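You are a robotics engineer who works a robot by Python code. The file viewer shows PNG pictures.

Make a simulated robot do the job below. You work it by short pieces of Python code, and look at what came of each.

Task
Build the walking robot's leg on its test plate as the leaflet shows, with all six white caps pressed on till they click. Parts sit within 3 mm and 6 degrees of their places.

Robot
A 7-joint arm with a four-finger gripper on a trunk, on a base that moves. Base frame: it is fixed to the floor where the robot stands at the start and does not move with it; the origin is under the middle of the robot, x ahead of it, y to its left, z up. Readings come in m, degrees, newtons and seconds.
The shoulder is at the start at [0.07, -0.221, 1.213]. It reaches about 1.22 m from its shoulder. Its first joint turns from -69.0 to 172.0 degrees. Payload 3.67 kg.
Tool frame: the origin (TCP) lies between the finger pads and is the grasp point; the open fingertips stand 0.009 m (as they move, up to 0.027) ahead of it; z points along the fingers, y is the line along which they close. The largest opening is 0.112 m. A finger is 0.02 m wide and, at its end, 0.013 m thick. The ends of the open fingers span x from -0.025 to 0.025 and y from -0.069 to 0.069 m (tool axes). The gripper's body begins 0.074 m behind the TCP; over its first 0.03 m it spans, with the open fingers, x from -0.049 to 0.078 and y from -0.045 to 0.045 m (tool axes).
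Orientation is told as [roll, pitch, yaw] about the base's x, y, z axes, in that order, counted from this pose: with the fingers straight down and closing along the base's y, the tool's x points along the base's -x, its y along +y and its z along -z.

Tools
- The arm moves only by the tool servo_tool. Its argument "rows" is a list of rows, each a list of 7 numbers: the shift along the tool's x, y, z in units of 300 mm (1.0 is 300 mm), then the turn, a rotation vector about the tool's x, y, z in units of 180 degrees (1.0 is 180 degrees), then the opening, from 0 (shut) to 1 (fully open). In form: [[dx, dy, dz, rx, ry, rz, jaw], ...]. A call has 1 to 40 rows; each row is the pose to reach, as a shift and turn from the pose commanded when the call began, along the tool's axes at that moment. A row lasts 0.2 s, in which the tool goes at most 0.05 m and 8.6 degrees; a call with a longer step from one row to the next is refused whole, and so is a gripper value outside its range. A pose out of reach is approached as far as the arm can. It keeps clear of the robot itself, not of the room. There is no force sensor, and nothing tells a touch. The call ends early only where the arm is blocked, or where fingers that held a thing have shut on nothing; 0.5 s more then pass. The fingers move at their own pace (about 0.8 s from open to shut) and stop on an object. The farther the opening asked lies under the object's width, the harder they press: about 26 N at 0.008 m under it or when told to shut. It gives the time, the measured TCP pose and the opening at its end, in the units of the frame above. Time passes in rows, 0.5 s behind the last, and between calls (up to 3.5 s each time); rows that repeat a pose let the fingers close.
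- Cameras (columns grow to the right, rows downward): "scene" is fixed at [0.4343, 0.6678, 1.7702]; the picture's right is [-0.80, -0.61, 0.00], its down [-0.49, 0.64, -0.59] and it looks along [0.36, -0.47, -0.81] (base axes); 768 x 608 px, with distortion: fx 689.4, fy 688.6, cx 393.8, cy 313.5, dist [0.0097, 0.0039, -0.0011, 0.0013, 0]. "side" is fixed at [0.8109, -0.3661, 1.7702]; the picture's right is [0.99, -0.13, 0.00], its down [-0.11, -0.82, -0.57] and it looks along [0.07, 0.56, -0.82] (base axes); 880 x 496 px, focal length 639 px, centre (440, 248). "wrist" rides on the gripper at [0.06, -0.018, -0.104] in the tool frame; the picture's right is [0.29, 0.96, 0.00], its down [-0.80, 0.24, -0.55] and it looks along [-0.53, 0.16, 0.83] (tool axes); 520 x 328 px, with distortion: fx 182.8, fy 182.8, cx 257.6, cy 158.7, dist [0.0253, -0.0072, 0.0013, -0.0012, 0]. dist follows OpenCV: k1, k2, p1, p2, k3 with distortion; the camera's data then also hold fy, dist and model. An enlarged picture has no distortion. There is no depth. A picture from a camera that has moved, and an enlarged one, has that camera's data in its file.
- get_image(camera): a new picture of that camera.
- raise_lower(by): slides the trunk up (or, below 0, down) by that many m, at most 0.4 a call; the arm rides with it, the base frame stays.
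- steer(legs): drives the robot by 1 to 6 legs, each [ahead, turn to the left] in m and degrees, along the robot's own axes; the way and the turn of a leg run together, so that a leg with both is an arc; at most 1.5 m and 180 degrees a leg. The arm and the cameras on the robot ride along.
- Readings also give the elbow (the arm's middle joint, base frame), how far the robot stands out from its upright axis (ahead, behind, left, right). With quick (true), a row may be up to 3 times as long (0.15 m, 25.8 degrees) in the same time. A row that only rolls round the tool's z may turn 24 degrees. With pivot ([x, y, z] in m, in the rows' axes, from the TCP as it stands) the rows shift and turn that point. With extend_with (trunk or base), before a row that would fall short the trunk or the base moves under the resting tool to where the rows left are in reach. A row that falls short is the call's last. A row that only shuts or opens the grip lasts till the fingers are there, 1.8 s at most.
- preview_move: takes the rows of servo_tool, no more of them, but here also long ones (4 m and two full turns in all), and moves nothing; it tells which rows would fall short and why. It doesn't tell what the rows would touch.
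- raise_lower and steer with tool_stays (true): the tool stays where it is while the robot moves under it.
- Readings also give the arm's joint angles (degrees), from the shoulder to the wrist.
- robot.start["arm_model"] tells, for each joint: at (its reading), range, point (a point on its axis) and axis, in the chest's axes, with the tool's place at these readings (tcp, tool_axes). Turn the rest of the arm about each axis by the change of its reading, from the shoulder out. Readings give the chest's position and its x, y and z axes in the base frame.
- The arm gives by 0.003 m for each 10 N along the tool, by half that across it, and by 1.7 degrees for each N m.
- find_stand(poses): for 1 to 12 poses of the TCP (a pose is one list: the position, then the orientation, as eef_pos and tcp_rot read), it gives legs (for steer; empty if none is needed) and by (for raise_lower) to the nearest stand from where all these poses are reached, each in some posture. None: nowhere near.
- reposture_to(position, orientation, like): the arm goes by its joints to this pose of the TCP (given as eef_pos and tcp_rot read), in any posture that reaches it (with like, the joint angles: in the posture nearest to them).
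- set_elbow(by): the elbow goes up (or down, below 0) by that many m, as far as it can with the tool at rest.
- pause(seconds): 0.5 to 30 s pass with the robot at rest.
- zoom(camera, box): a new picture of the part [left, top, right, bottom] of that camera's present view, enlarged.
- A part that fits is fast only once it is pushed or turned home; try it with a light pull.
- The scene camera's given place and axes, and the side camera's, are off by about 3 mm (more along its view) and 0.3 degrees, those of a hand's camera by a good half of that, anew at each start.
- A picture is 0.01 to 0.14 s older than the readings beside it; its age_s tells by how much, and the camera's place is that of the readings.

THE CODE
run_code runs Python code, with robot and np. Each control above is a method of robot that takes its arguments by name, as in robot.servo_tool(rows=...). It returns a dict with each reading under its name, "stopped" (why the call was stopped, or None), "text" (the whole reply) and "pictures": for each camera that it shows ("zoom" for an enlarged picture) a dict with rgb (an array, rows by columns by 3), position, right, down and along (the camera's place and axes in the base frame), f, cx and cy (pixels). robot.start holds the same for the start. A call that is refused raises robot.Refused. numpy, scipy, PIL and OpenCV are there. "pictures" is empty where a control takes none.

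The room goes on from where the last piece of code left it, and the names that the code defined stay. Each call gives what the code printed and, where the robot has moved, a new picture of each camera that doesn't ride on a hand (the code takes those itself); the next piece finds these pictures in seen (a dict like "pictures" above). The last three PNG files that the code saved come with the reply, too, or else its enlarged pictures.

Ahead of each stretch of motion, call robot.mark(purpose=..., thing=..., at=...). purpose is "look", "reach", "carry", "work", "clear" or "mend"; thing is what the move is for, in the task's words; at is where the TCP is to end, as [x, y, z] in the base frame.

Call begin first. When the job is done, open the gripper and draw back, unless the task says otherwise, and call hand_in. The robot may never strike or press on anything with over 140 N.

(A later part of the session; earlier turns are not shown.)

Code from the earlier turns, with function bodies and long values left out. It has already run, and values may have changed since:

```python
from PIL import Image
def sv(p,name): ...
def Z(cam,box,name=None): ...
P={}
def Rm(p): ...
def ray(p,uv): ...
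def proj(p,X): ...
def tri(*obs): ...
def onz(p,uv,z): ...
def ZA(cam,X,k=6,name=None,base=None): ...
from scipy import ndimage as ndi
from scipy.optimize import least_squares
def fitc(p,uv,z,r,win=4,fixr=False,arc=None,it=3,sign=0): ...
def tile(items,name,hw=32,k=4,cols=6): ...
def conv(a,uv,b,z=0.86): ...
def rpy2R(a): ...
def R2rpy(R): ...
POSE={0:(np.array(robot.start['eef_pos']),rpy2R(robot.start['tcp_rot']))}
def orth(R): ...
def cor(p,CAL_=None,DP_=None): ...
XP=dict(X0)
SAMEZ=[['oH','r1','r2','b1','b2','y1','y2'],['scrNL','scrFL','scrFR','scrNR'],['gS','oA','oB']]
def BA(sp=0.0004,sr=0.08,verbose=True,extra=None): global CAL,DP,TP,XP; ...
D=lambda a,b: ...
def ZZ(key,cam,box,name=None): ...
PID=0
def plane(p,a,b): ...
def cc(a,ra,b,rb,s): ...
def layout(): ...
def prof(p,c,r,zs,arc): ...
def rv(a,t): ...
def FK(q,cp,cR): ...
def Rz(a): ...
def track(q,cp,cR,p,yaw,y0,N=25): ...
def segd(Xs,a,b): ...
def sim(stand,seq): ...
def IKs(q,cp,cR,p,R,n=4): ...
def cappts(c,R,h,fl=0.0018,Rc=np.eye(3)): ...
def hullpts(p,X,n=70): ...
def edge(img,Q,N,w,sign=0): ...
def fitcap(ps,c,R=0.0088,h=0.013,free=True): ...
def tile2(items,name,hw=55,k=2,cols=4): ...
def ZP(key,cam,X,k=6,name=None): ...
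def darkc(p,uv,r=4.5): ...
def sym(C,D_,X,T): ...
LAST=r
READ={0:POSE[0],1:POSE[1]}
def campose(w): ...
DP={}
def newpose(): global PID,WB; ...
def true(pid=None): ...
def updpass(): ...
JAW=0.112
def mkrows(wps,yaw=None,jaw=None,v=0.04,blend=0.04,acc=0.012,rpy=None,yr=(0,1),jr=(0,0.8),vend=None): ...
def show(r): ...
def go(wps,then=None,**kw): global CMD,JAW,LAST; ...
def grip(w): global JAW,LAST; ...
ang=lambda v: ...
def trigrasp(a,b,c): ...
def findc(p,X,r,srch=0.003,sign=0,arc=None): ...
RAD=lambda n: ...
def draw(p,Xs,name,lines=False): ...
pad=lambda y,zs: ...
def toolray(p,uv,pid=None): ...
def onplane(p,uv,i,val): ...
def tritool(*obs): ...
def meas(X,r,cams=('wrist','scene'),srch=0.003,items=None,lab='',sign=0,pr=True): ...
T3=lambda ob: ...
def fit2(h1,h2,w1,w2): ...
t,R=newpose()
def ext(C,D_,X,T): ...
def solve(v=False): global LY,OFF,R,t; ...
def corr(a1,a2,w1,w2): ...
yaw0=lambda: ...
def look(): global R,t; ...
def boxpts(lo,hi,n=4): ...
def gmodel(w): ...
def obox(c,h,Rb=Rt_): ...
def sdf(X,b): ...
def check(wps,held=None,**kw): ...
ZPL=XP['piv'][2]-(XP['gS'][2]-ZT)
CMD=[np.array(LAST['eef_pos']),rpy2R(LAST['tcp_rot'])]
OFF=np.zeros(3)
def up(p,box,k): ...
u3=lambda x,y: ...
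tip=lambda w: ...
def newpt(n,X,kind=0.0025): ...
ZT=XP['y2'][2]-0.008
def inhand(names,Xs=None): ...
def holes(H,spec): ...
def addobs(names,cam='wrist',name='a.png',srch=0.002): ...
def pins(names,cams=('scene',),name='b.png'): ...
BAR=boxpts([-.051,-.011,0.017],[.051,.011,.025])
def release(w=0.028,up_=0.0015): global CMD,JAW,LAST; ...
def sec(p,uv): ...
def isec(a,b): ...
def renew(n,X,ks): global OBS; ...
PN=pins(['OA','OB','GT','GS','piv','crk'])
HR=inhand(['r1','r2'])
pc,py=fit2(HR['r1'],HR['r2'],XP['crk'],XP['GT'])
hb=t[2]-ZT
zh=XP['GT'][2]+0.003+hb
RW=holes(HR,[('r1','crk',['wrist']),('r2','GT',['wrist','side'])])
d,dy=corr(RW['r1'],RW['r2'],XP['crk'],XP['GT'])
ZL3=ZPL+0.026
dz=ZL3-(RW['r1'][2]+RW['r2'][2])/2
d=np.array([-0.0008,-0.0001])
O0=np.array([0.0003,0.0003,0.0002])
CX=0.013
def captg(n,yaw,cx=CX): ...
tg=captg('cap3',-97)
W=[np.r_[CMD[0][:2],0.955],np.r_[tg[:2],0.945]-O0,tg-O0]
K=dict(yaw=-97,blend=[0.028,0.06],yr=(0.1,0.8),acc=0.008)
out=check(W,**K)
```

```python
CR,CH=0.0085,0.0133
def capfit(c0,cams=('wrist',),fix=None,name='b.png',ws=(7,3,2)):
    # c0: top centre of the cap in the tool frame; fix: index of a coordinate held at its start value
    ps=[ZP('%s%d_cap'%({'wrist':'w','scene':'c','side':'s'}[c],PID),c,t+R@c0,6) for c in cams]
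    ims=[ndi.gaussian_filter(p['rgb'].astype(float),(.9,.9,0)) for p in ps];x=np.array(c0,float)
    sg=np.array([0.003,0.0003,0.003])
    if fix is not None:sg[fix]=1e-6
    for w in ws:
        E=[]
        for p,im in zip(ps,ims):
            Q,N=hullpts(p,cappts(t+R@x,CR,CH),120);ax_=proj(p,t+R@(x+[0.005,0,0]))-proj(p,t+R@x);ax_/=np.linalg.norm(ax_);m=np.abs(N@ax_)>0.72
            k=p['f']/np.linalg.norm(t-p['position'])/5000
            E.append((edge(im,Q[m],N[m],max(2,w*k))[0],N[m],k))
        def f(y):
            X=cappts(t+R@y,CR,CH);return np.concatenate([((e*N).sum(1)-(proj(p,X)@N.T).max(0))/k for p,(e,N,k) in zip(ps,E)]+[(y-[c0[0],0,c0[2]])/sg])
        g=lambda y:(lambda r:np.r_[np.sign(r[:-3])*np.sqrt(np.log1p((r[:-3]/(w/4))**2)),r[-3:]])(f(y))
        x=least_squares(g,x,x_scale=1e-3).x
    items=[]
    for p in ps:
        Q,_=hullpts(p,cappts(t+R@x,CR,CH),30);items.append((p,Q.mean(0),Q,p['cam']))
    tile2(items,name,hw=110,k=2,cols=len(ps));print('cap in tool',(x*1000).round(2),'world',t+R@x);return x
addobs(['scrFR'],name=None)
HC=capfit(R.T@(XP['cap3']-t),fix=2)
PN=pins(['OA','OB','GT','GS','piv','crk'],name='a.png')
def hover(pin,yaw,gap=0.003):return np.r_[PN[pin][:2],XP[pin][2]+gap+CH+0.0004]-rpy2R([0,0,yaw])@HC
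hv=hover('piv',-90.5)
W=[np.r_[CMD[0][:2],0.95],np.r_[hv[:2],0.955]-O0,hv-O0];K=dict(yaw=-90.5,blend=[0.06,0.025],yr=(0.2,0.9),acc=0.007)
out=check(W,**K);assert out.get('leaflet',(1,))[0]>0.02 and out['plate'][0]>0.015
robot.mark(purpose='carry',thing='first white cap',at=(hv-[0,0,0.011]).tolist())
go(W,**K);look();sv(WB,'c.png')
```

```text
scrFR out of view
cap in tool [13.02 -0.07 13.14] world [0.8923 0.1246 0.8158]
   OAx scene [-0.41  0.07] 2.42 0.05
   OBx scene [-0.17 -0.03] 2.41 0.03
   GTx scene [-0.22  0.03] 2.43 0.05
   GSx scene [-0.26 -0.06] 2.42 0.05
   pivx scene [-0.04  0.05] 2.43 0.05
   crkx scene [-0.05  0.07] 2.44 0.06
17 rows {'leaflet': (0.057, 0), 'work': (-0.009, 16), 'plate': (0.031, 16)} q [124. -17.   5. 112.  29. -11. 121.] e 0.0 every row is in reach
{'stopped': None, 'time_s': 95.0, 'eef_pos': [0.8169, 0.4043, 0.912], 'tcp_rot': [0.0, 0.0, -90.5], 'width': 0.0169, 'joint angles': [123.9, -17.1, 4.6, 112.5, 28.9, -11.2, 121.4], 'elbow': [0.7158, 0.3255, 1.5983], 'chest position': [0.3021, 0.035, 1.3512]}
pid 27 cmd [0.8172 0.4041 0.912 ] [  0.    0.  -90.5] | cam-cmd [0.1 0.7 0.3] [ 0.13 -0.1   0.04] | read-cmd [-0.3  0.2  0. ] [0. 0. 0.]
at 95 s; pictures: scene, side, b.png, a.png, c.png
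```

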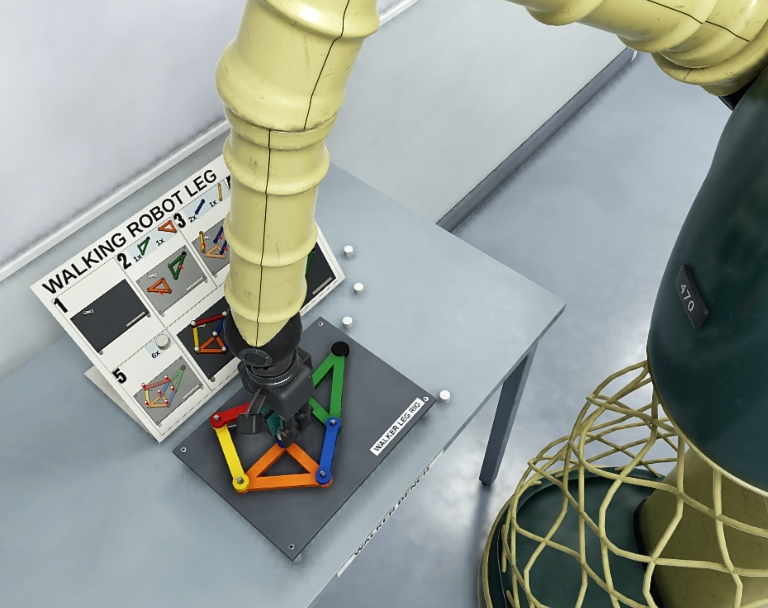

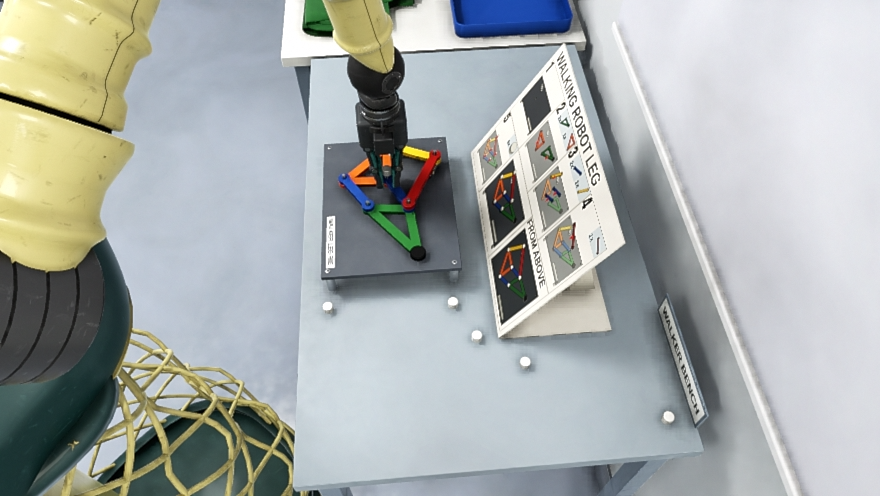

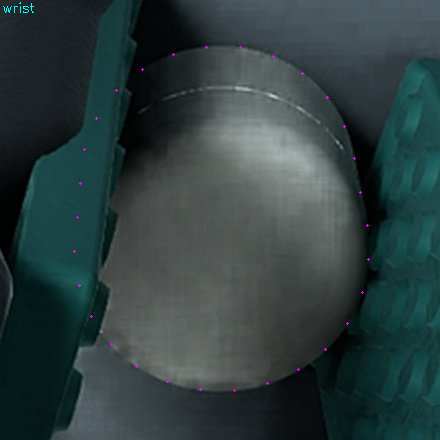

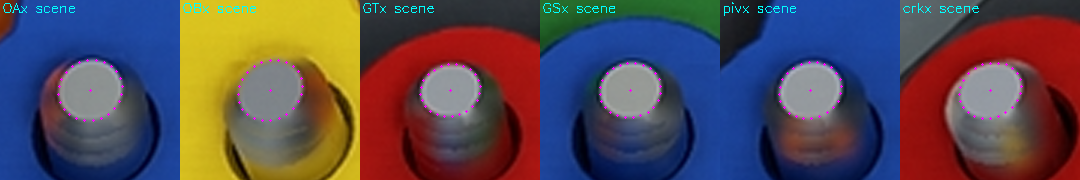

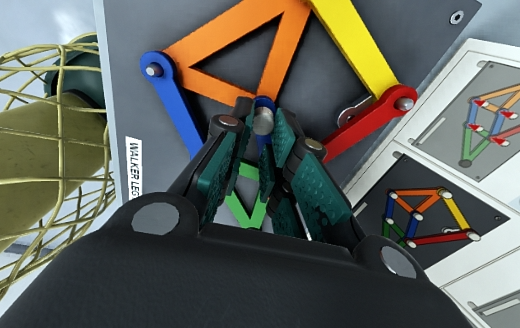

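```python
for n in ['OA','OB','GT','GS']:renew(n,PN[n],['c26_%sx'%n])
SAMEZ.append(['OA','OB','GS','piv']);SAMEZ.append(['GT','crk'])
addobs(['OA','crk','scrFL']);solve()
HC=capfit(HC,cams=('wrist','side'));print(((t+R@(HC+[0,0,CH]))-XP['piv'])*1000)
Image.fromarray(up(P['s%d_cap'%PID],(290,130,590,380),3)).save('c.png')
```

```text
OA [-0.01 -0.19  0.  ] 2.42 0.02 True
crk [0.03 0.24 0.  ] 2.43 0.04 True
scrFL [-0.03  0.28  0.  ] 1.69 0.05 True
cost 60.7 true [0.8171 0.4043 0.912 ] [  0.07  -0.07 -90.57] off [-0.15  0.16  0.07] [ 0.07 -0.07 -0.07]
cap in tool [13.04 -0.   13.15] world [0.8172 0.4173 0.8989]
[-0.3669 -0.1191  3.2599]
at 95 s; pictures: a.png, b.png, c.png
```

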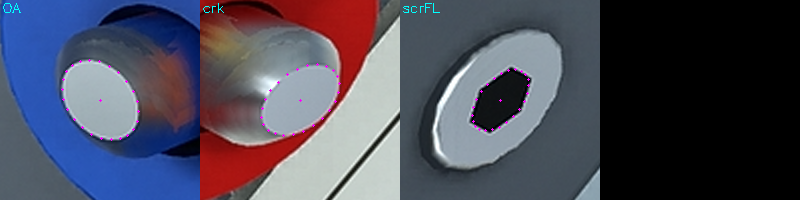

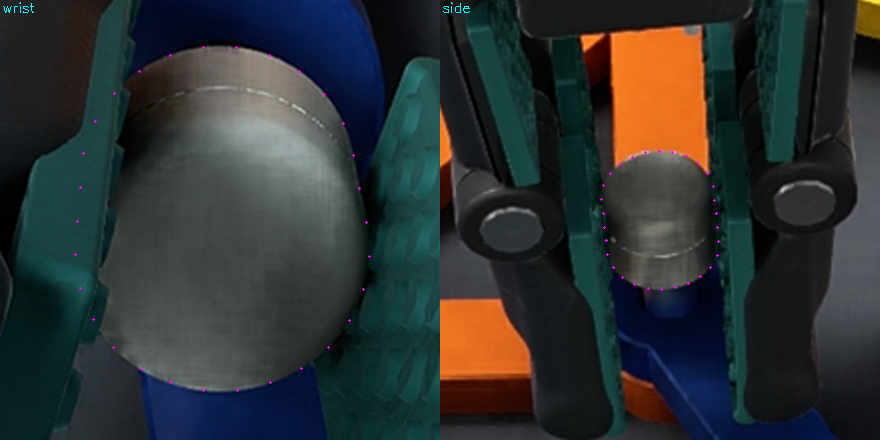

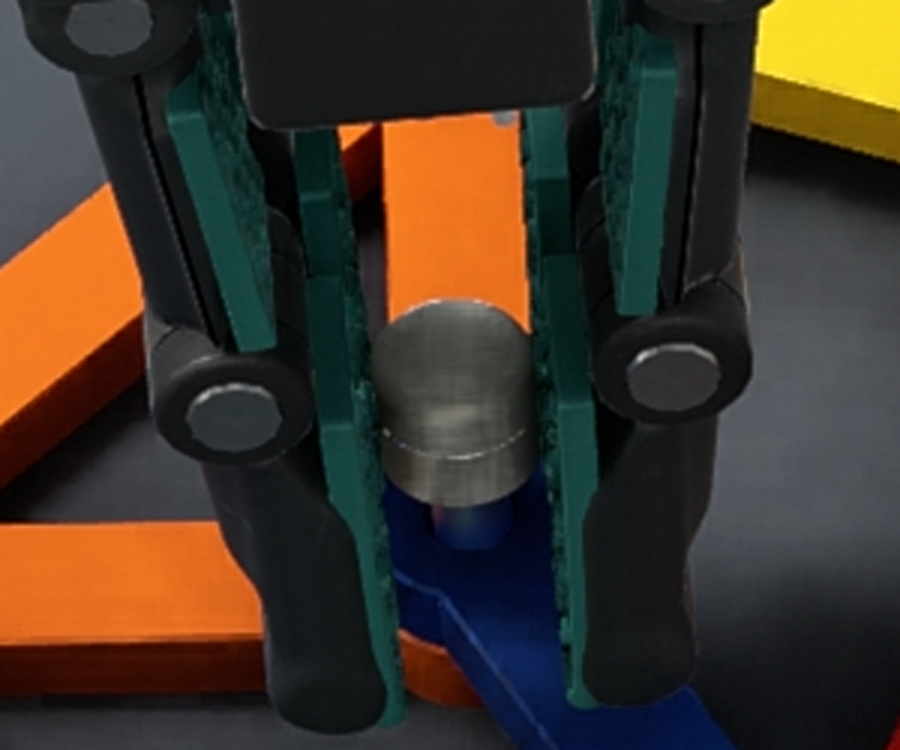

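```python
def press(pin,over,thing):
    global ZO
    e=(t+R@(HC+[0,0,CH]))-XP[pin];d=-e[:2]*0.9;dz=-e[2]-0.0083-over;ZO=OFF[2]
    robot.mark(purpose='work',thing=thing,at=(t+np.r_[d,dz+over]).tolist())
    go([CMD[0]+np.r_[d,-0.0015],CMD[0]+np.r_[d,dz]],v=0.004,acc=0.002,blend=0.0007)
def state(pin,names,cams=('wrist','side')):
    global HC
    look();addobs(names,srch=0.003);solve()
    HC=capfit(HC,cams=cams,ws=(9,4,2));print('cap bottom - pin top',(((t+R@(HC+[0,0,CH]))-XP[pin])*1000).round(2),'force about',round((OFF[2]-ZO)/0.0003,1))
def look():
    global t,R
    newpose();DP[PID]=np.r_[0.7*(READ[PID][0]-POSE[PID][0]),0,0,0];t,R=true()
press('piv',0.005,'first white cap')
state('piv',['OA','crk','scrFL'])
Image.fromarray(up(P['s%d_cap'%PID],(290,130,590,380),3)).save('c.png')
```

```text
{'stopped': None, 'time_s': 96.4, 'eef_pos': [0.8167, 0.4036, 0.9009], 'tcp_rot': [0.1, 0.5, -90.5], 'width': 0.0169, 'joint angles': [122.6, -16.7, 4.6, 111.9, 29.0, -10.2, 120.9], 'elbow': [0.7239, 0.3264, 1.5873], 'chest position': [0.3021, 0.0338, 1.3517]}
pid 28 cmd [0.8176 0.4042 0.8954] [  0.    0.  -90.5] | cam-cmd [-1.   1.   5.5] [ 0.17  0.19 -0.04] | read-cmd [-0.9 -0.6  5.5] [0.1 0.5 0. ]
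OA [-0.65 -0.1   0.  ] 2.41 0.01 True
crk [-1.12 -0.04  0.  ] 2.42 0.03 True
scrFL [-1.1  -0.18  0.  ] 1.69 0.06 True
cost 66.2 true [0.8174 0.4042 0.9011] [  0.13   0.27 -90.56] off [-0.16 -0.09  5.71] [ 0.13  0.27 -0.06]
cap in tool [13.19  0.01 13.1 ] world [0.8176 0.4174 0.8881]
cap bottom - pin top [ 0.05  0.01 -7.53] force about 18.8
at 96 s; pictures: scene, side, a.png, b.png, c.png
```

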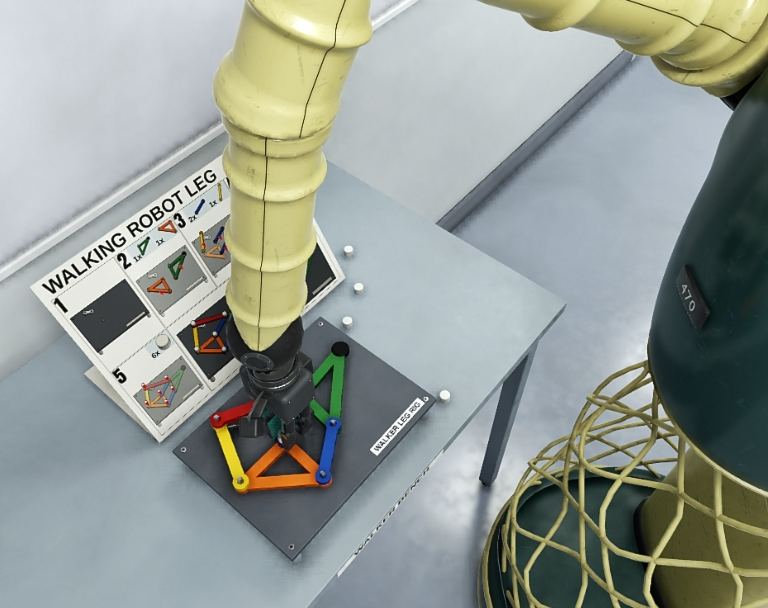

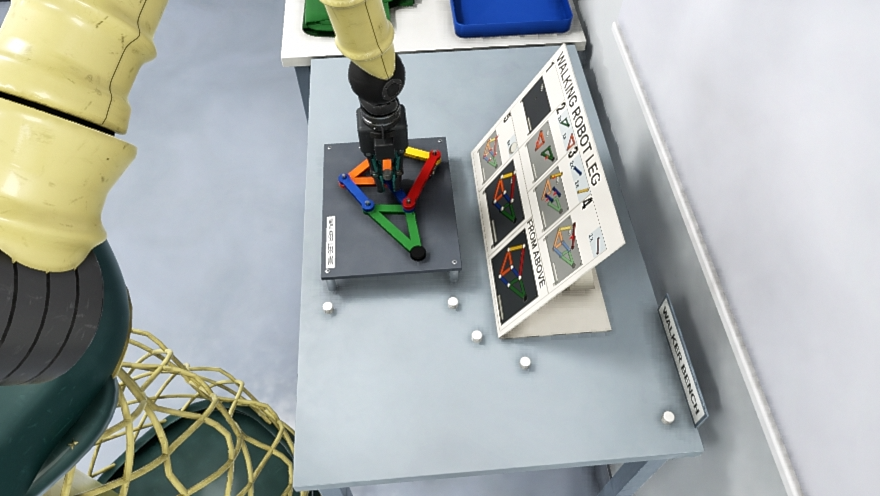

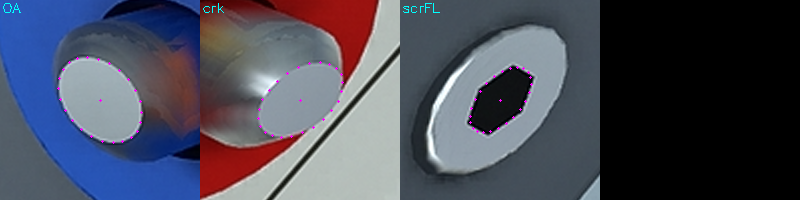

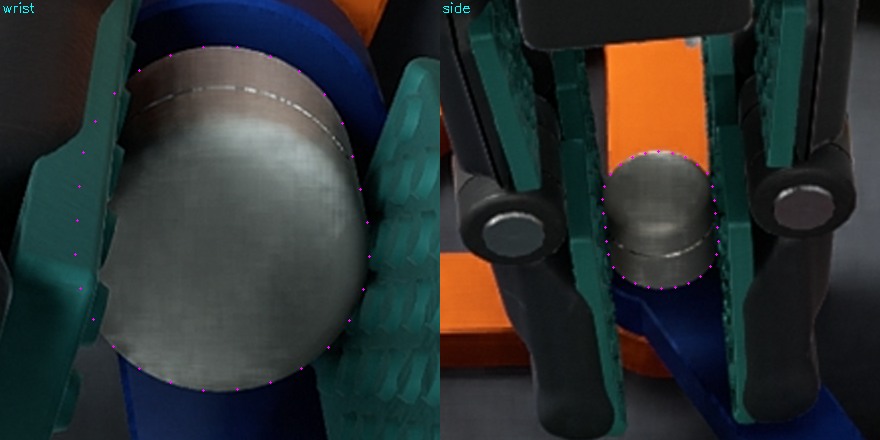

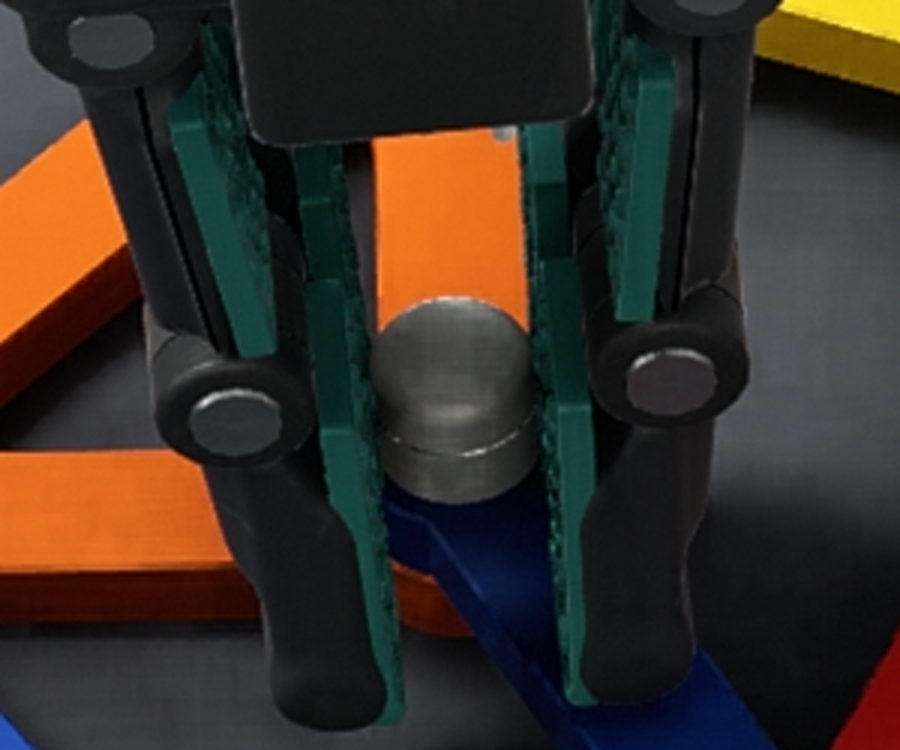

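```python
def pull(thing,up_=0.0016):
    robot.mark(purpose='work',thing=thing,at=t.tolist())
    go([CMD[0]+[0,0,OFF[2]-ZO+up_]],v=0.004,acc=0.003)
pull('first white cap');state('piv',['OA','crk','scrFL'])
```

```text
{'stopped': None, 'time_s': 97.2, 'eef_pos': [0.8168, 0.4038, 0.9009], 'tcp_rot': [0.1, -0.1, -90.6], 'width': 0.0169, 'joint angles': [122.7, -17.1, 4.4, 111.9, 29.2, -10.7, 121.1], 'elbow': [0.7207, 0.3316, 1.5885], 'chest position': [0.3018, 0.035, 1.3513]}
pid 29 cmd [0.8176 0.4042 0.9027] [  0.    0.  -90.5] | cam-cmd [-1.8  0.  -0.3] [ 0.24 -0.25  0.  ] | read-cmd [-0.8 -0.4 -1.8] [ 0.1 -0.1 -0.1]
OA [-0.86 -0.5   0.  ] 2.41 0.02 True
crk [-0.75 -0.3   0.  ] 2.43 0.03 True
scrFL [-0.77 -0.26  0.  ] 1.69 0.06 True
cost 70.0 true [0.8172 0.4043 0.9012] [  0.18  -0.2  -90.56] off [-0.31  0.03 -1.45] [ 0.18 -0.2  -0.06]
cap in tool [13.15  0.06 12.97] world [0.8175 0.4174 0.8882]
cap bottom - pin top [ 0.03 -0.12 -7.47] force about -5.1
at 97 s; pictures: scene, side, a.png, b.png
```

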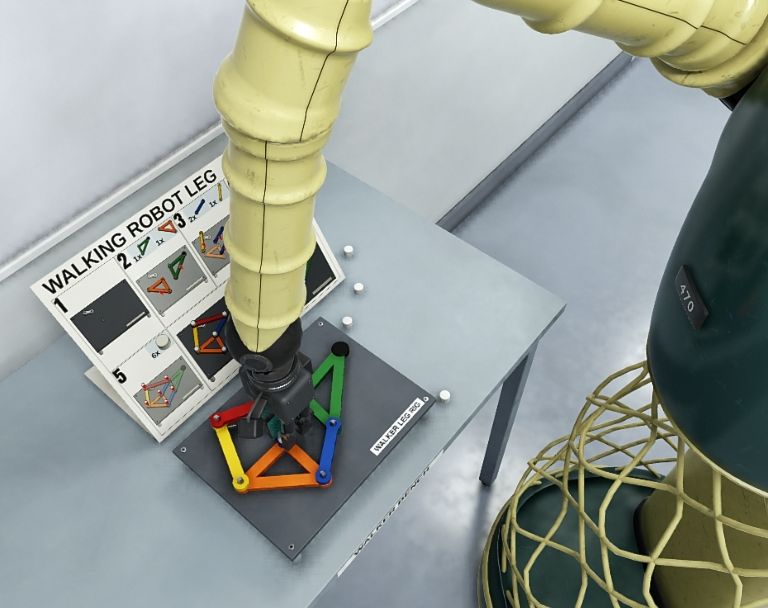

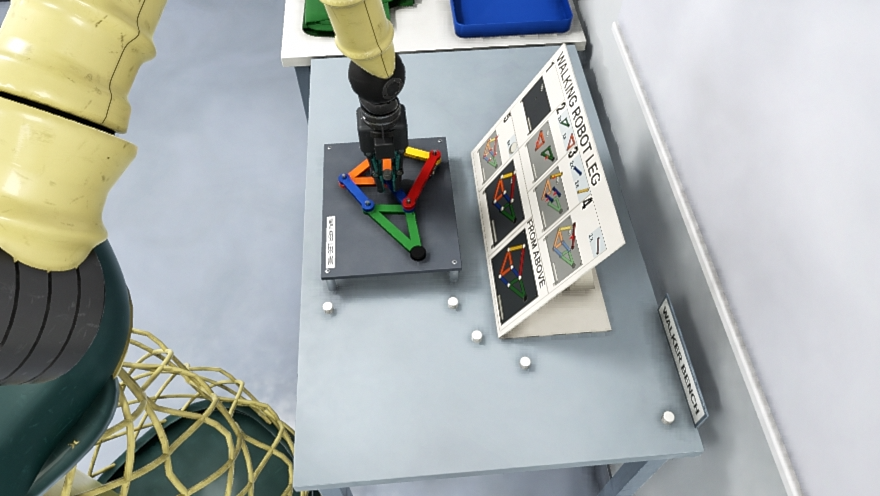

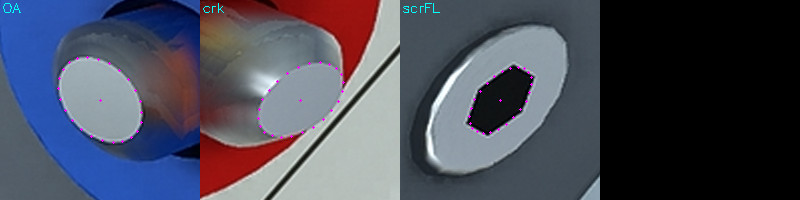

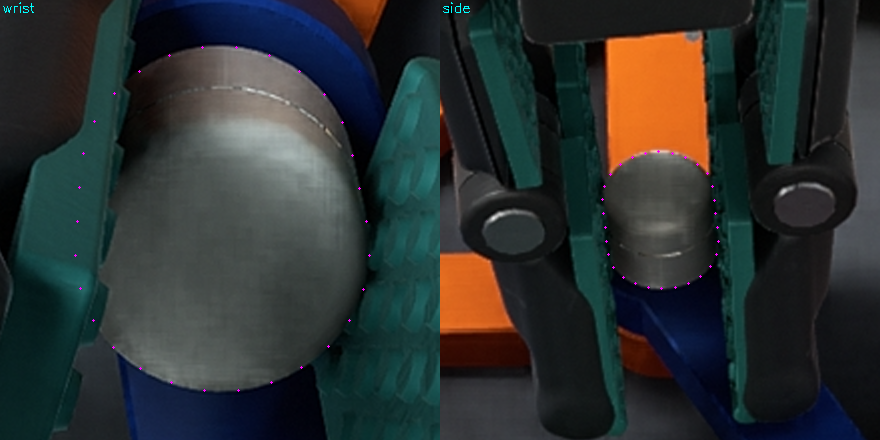

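```python
def fetch(prev,n,thing,yaw,via=(),cx=CX,blend=(0.028,0.06),zt=0.945,mins=0.012):
    global HC
    robot.mark(purpose='clear',thing=prev,at=[float(t[0]),float(t[1]),0.95])
    if JAW<0.02:grip(0.028)
    tg=captg(n,yaw,cx)
    W=[np.r_[CMD[0][:2],0.96]]+list(via)+[np.r_[tg[:2],zt]-O0,tg-O0];K=dict(yaw=yaw,blend=list(blend),yr=(0.1,0.8),acc=0.008)
    out=check(W,**K);assert min(v[0] for k,v in out.items() if k!='work')>mins
    robot.mark(purpose='reach',thing=thing,at=tg.tolist())
    go(W,then=0.0,**K);look();assert abs(LAST['width']-0.017)<0.0015
    HC=capfit(R.T@(XP[n]-t)*[1,0,1],fix=2,name='a.png');assert abs(HC[0]-cx)<0.003
def bring(pin,thing,yaw,via=(),blend=(0.06,0.025),z0=0.95,mins=0.012):
    hv=hover(pin,yaw)
    W=[np.r_[CMD[0][:2],z0]]+list(via)+[np.r_[hv[:2],0.96]-O0,hv-O0];K=dict(yaw=yaw,blend=list(blend),yr=(0.2,0.9),acc=0.007)
    out=check(W,**K);assert min(v[0] for k,v in out.items() if k!='work')>mins
    robot.mark(purpose='carry',thing=thing,at=(hv-[0,0,0.011]).tolist())
    go(W,**K)
fetch('first white cap','cap2','second white cap',-97,blend=(0.028,0.05),zt=0.95)
bring('crk','second white cap',-97,blend=(0.05,0.025),z0=0.955)
state('crk',['OB','OA','scrFL','GS']);sv(WB,'c.png')
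```

```text
{'stopped': None, 'time_s': 97.8, 'eef_pos': [0.8179, 0.4039, 0.9017], 'tcp_rot': [0.1, -0.2, -90.6], 'width': 0.0281, 'joint angles': [122.9, -17.2, 4.4, 111.9, 29.2, -11.0, 121.1], 'elbow': [0.7219, 0.3308, 1.5888], 'chest position': [0.3015, 0.0346, 1.3517]}
15 rows {'plate': (0.026, 0), 'work': (-0.013, 0), 'leaflet': (0.04, 14), 'foot': (0.045, 14)} q [115.  13.  -3. 121.  19.   7. 108.] e 0.0 every row is in reach
{'stopped': None, 'time_s': 101.6, 'eef_pos': [0.9026, 0.1619, 0.8285], 'tcp_rot': [0.1, 0.0, -96.9], 'width': 0.0168, 'joint angles': [114.9, 12.4, -3.2, 121.3, 19.0, 7.6, 108.0], 'elbow': [0.9292, 0.1547, 1.5294], 'chest position': [0.3032, 0.0365, 1.3504]}
pid 30 cmd [0.9036 0.161  0.8292] [  0.   0. -97.] | cam-cmd [-0.1  0.7 -0. ] [ 0.21 -0.03  0.01] | read-cmd [-1.   0.9 -0.7] [0.1 0.  0.1]
cap in tool [12.57  0.1  12.91] world [0.9046 0.1743 0.8158]
16 rows {'leaflet': (0.046, 0), 'foot': (0.051, 0), 'plate': (0.029, 0), 'work': (0.0, 15)} q [121. -17.  -2. 101.  30. -22. 125.] e 0.0 every row is in reach
{'stopped': None, 'time_s': 105.1, 'eef_pos': [0.9078, 0.4443, 0.9225], 'tcp_rot': [0.1, 0.0, -96.9], 'width': 0.0168, 'joint angles': [121.1, -16.6, -2.1, 100.8, 28.3, -21.7, 126.1], 'elbow': [0.7301, 0.3338, 1.5781], 'chest position': [0.3023, 0.0353, 1.351]}
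pid 31 cmd [0.9084 0.4425 0.9209] [  0.   0. -97.] | cam-cmd [-2.5  0.9  0.9] [ 0.17 -0.17  0.07] | read-cmd [-0.6  1.8  1.6] [0.1 0.  0.1]
OB [-0.57 -0.13  0.  ] 2.43 0.02 True
OA [-0.97 -0.43  0.  ] 2.42 0.03 True
scrFL [-0.32 -0.01  0.  ] 1.67 0.06 True
GS [-0.85 -0.92  0.  ] 2.43 0.06 True
cost 73.8 true [0.9076 0.444  0.9218] [  0.16  -0.07 -96.97] off [-0.83  1.49  0.9 ] [ 0.16 -0.07  0.03]
cap in tool [12.58  0.16 12.82] world [0.9093 0.4565 0.909 ]
cap bottom - pin top [-0.91  1.14  4.19] force about 2.8
at 105 s; pictures: scene, side, a.png, b.png, c.png
```

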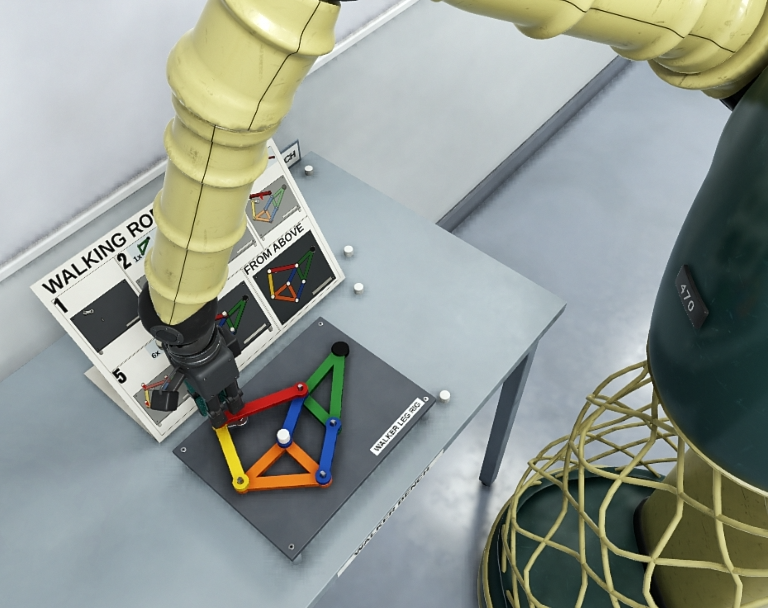

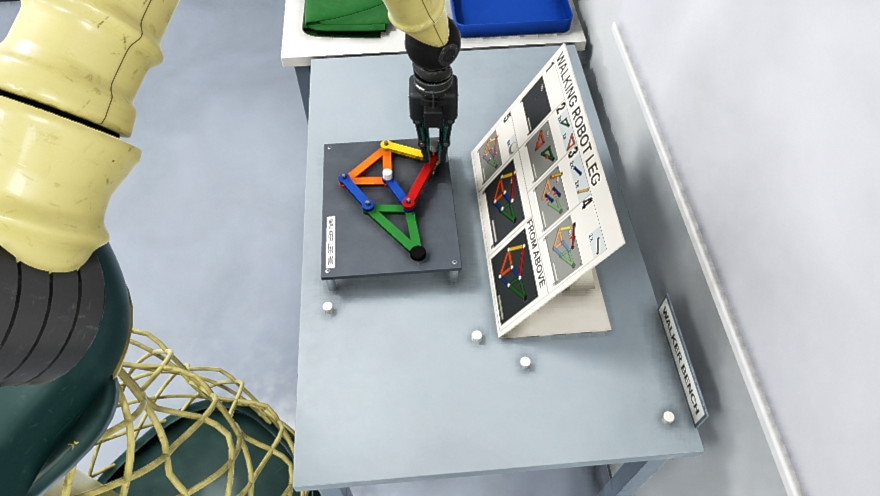

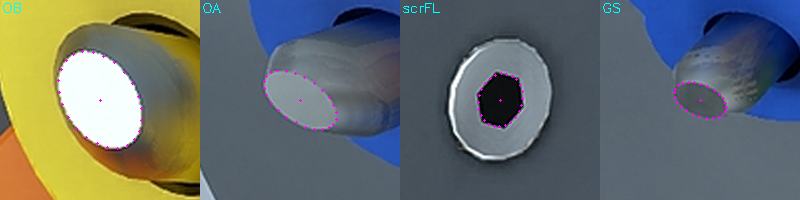

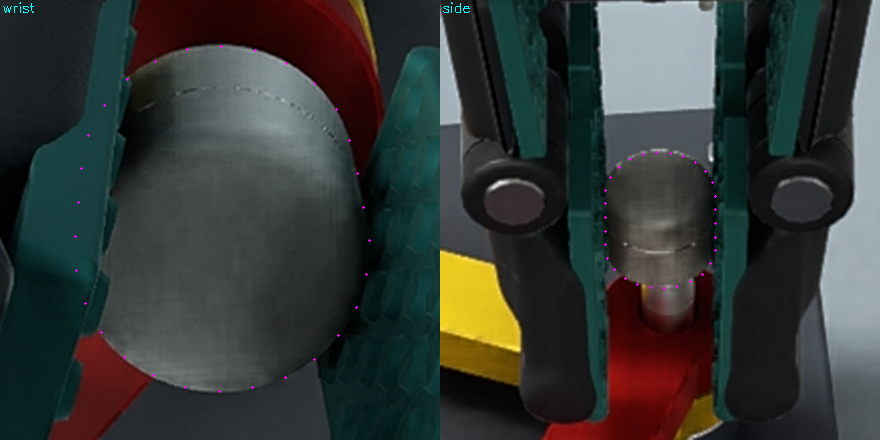

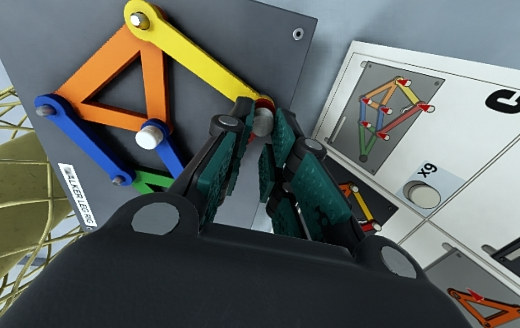

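```python
depth=lambda pin:((t+R@(HC+[0,0,CH]))-XP[pin])[2]
press('crk',0.005,'second white cap');state('crk',['OB','OA','scrFL'])
assert depth('crk')<-0.007
pull('second white cap',0.0018);state('crk',['OB','OA','scrFL'])
```

```text
{'stopped': None, 'time_s': 106.5, 'eef_pos': [0.9088, 0.4423, 0.9083], 'tcp_rot': [0.3, 0.3, -96.8], 'width': 0.0168, 'joint angles': [119.7, -16.1, -2.1, 100.3, 28.4, -20.6, 125.6], 'elbow': [0.739, 0.3263, 1.567], 'chest position': [0.301, 0.0354, 1.351]}
pid 32 cmd [0.9092 0.4415 0.9034] [  0.   0. -97.] | cam-cmd [-0.7  1.4  6.1] [0.26 0.22 0.19] | read-cmd [-0.4  0.8  4.9] [0.3 0.3 0.2]
OB [ 0.67 -0.09  0.  ] 2.41 0.01 True
OA [1.55 0.44 0.  ] 2.39 0.02 True
scrFL [-0.15 -0.04  0.  ] 1.65 0.05 True
cost 77.9 true [0.9086 0.4425 0.9096] [  0.22   0.24 -96.87] off [-0.62  0.96  6.15] [0.22 0.24 0.13]
cap in tool [12.82  0.01 12.36] world [0.9102 0.4552 0.8973]
cap bottom - pin top [ 0.01 -0.01 -7.5 ] force about 17.5
{'stopped': None, 'time_s': 107.3, 'eef_pos': [0.9088, 0.4424, 0.9083], 'tcp_rot': [0.2, 0.0, -96.9], 'width': 0.0168, 'joint angles': [119.9, -16.4, -2.2, 100.3, 28.5, -20.9, 125.8], 'elbow': [0.7402, 0.331, 1.5642], 'chest position': [0.3018, 0.0357, 1.3504]}
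pid 33 cmd [0.9092 0.4415 0.9105] [  0.   0. -97.] | cam-cmd [-0.1  0.9 -0.9] [ 0.23 -0.03  0.08] | read-cmd [-0.4  0.9 -2.2] [0.2 0.  0.1]
OB [ 0.89 -0.18  0.  ] 2.41 0.02 True
OA [1.62 0.38 0.  ] 2.39 0.02 True
scrFL [ 0.09 -0.2   0.  ] 1.66 0.05 True
cost 81.0 true [0.9086 0.4425 0.9095] [  0.19  -0.01 -96.95] off [-0.59  1.02 -0.95] [ 0.19 -0.01  0.05]
cap in tool [12.84  0.01 12.35] world [0.9102 0.4553 0.8972]
cap bottom - pin top [ 0.03 -0.04 -7.58] force about -6.2
at 107 s; pictures: scene, side, a.png, b.png
```

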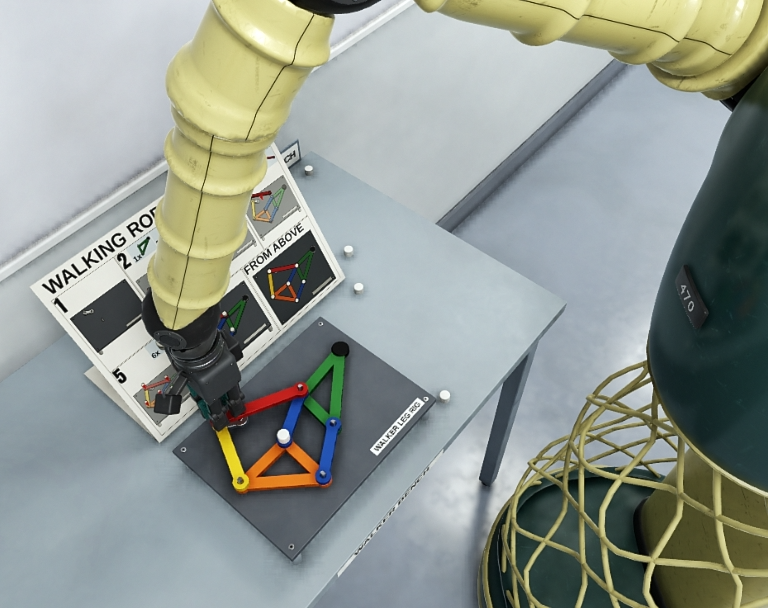

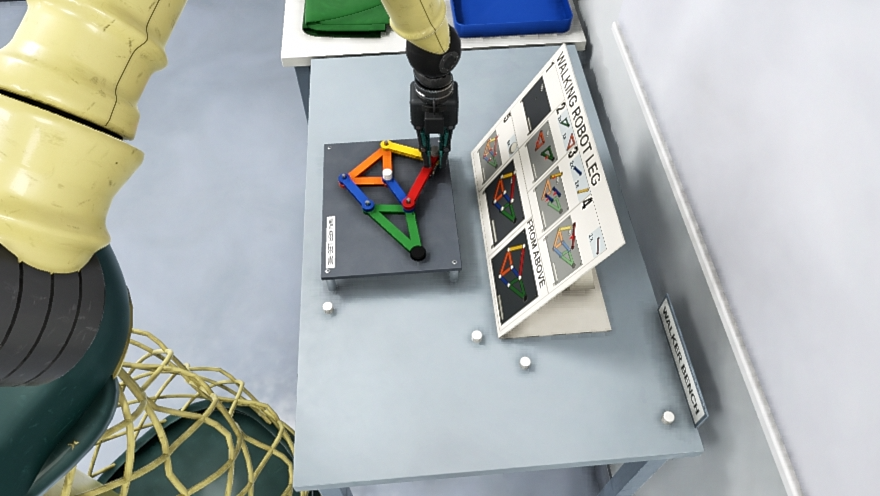

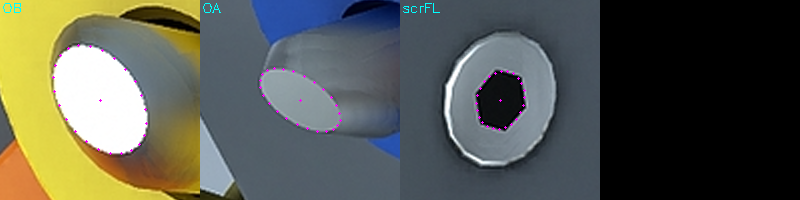

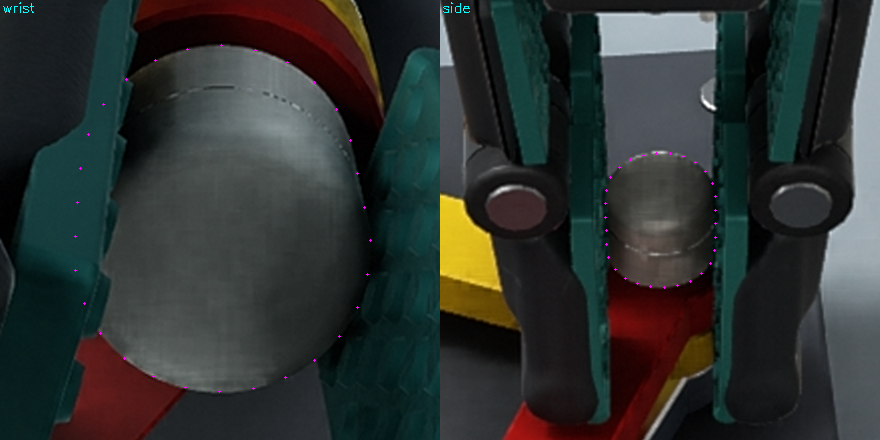

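```python
O0=np.array([-0.0002,0.0008,0.0003])
fetch('second white cap','cap4','third white cap',-97,blend=(0.028,0.06),zt=0.945,mins=0.006)
PN=pins(['OA','OB','GT','GS'],name='a.png')
bring('OB','third white cap',-90.7,via=[[0.895,0.23,0.96]],blend=(0.04,0.06,0.025),z0=0.925,mins=0.006)
state('OB',['OA','scrFL','scrNL']);sv(WB,'c.png')
```

```text
{'stopped': None, 'time_s': 107.9, 'eef_pos': [0.9092, 0.4413, 0.9094], 'tcp_rot': [0.2, -0.1, -96.9], 'width': 0.0279, 'joint angles': [119.9, -16.4, -2.2, 100.3, 28.5, -21.1, 125.8], 'elbow': [0.7402, 0.331, 1.5642], 'chest position': [0.3017, 0.0355, 1.3507]}
17 rows {'plate': (0.034, 0), 'work': (-0.006, 0), 'leaflet': (0.006, 15), 'foot': (0.011, 16)} q [116.  21.  -8. 121.  15.   7. 103.] e 0.0 every row is in reach
Traceback (most recent call last):
  File "code67", line 3, in <module>
    fetch('second white cap','cap4','third white cap',-97,blend=(0.028,0.06),zt=0.945,mins=0.006)
    ~~~~~^^^^^^^^^^^^^^^^^^^^^^^^^^^^^^^^^^^^^^^^^^^^^^^^^^^^^^^^^^^^^^^^^^^^^^^^^^^^^^^^^^^^^^^^
  File "code65", line 8, in fetch
    out=check(W,**K);assert min(v[0] for k,v in out.items() if k!='work')>mins
                            ^^^^^^^^^^^^^^^^^^^^^^^^^^^^^^^^^^^^^^^^^^^^^^^^^^
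AssertionError
at 108 s; pictures: scene, side
```

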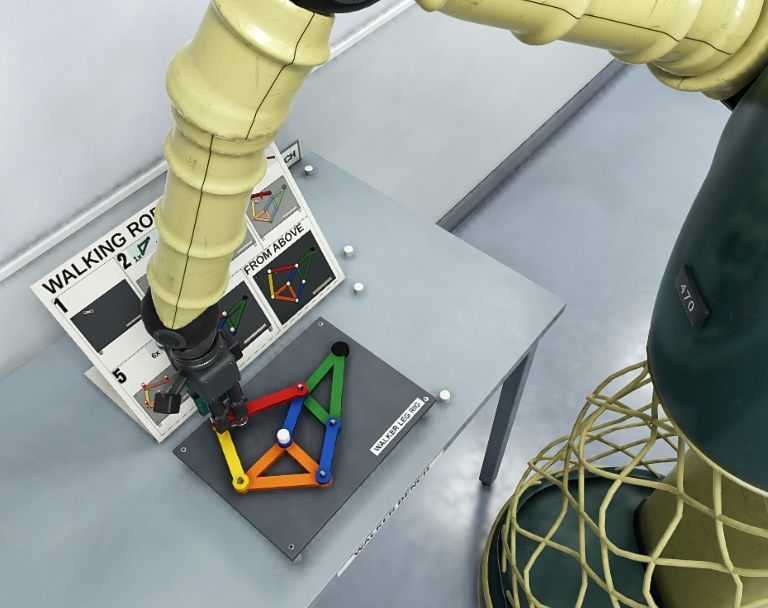

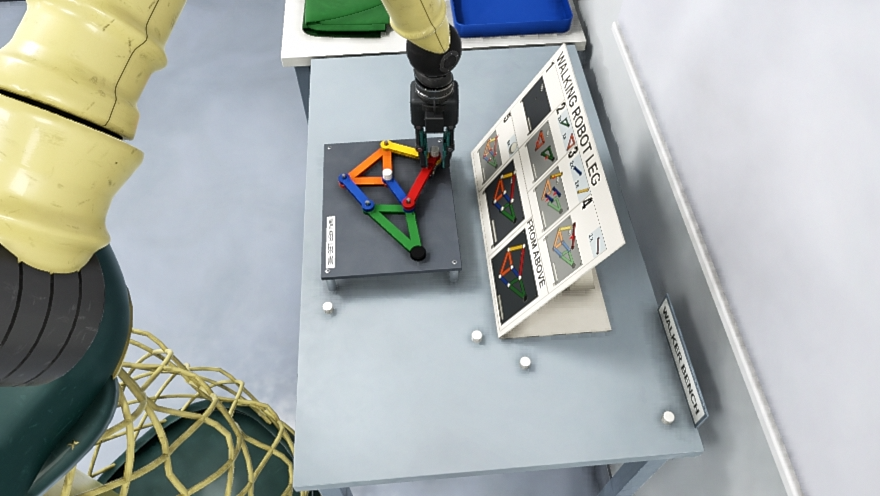

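```python
X,e=tri((cor(P['c_caps']),(341,162)),(cor(P['s_caps']),(599,321)));print(X,e,XP['cap4']);room=X[0]-XP['cap4'][0]-0.028;print(room);assert room>0.007
fetch('second white cap','cap4','third white cap',-92,blend=(0.028,0.06),zt=0.945,mins=0.004)
PN=pins(['OA','OB','GT','GS'],name='a.png')
bring('OB','third white cap',-90.7,via=[[0.895,0.23,0.96]],blend=(0.04,0.06,0.025),z0=0.925,mins=0.004)
state('OB',['OA','scrFL','scrNL']);sv(WB,'c.png')
```

```text
[0.9717 0.0994 0.8072] [0.1, 0.1] [0.9359 0.1057 0.8158]
0.007786502644640116
17 rows {'plate': (0.034, 0), 'work': (-0.006, 0), 'leaflet': (0.007, 15), 'foot': (0.012, 16)} q [116.  20.  -8. 121.  12.   7. 101.] e 0.0 every row is in reach
{'stopped': None, 'time_s': 112.2, 'eef_pos': [0.9351, 0.0932, 0.8272], 'tcp_rot': [0.1, 0.0, -91.9], 'width': 0.0166, 'joint angles': [115.9, 20.2, -7.7, 121.4, 12.1, 7.5, 100.9], 'elbow': [0.9594, 0.0863, 1.5336], 'chest position': [0.302, 0.0353, 1.3501]}
pid 34 cmd [0.9357 0.0919 0.8291] [  0.   0. -92.] | cam-cmd [-0.9  1.9 -0.5] [0.16 0.04 0.04] | read-cmd [-0.6  1.3 -1.9] [0.1 0.  0.1]
cap in tool [12.35  0.01 11.81] world [0.9355 0.1057 0.8158]
   OAx scene [-0.01  0.05] 2.43 0.05
   OBx scene [-0.01  0.02] 2.45 0.04
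   GTx scene [-0.06  0.02] 2.43 0.03
   GSx scene [ 0.09 -0.03] 2.41 0.05
19 rows {'leaflet': (0.013, 0), 'foot': (0.018, 0), 'work': (-0.01, 18), 'plate': (0.029, 18)} q [122. -23.   3. 102.  28. -20. 128.] e 0.0 every row is in reach
{'stopped': None, 'time_s': 118.8, 'eef_pos': [0.8201, 0.4891, 0.9112], 'tcp_rot': [0.0, 0.2, -90.6], 'width': 0.0166, 'joint angles': [112.4, 7.8, 31.7, 102.0, 111.5, 34.6, 23.7], 'elbow': [0.901, 0.2116, 1.5184], 'chest position': [0.3017, 0.0353, 1.3499]}
pid 35 cmd [0.8218 0.4873 0.9104] [  0.    0.  -90.7] | cam-cmd [-1.5  1.4  0.2] [0.07 0.23 0.07] | read-cmd [-1.7  1.8  0.8] [0.  0.2 0.1]
OA [-0.99  0.43  0.  ] 2.4 0.04 True
scrFL [-0.39  0.83  0.  ] 1.68 0.06 True
scrNL [-1.04  0.81  0.  ] 1.67 0.05 True
cost 84.9 true [0.8208 0.4882 0.9106] [  0.07   0.21 -90.64] off [-0.97  0.86  0.15] [0.07 0.21 0.06]
cap in tool [12.46  0.05 11.74] world [0.821  0.5007 0.8989]
cap bottom - pin top [-0.7   0.21  3.35] force about -2.5
at 119 s; pictures: scene, side, a.png, b.png, c.png
```

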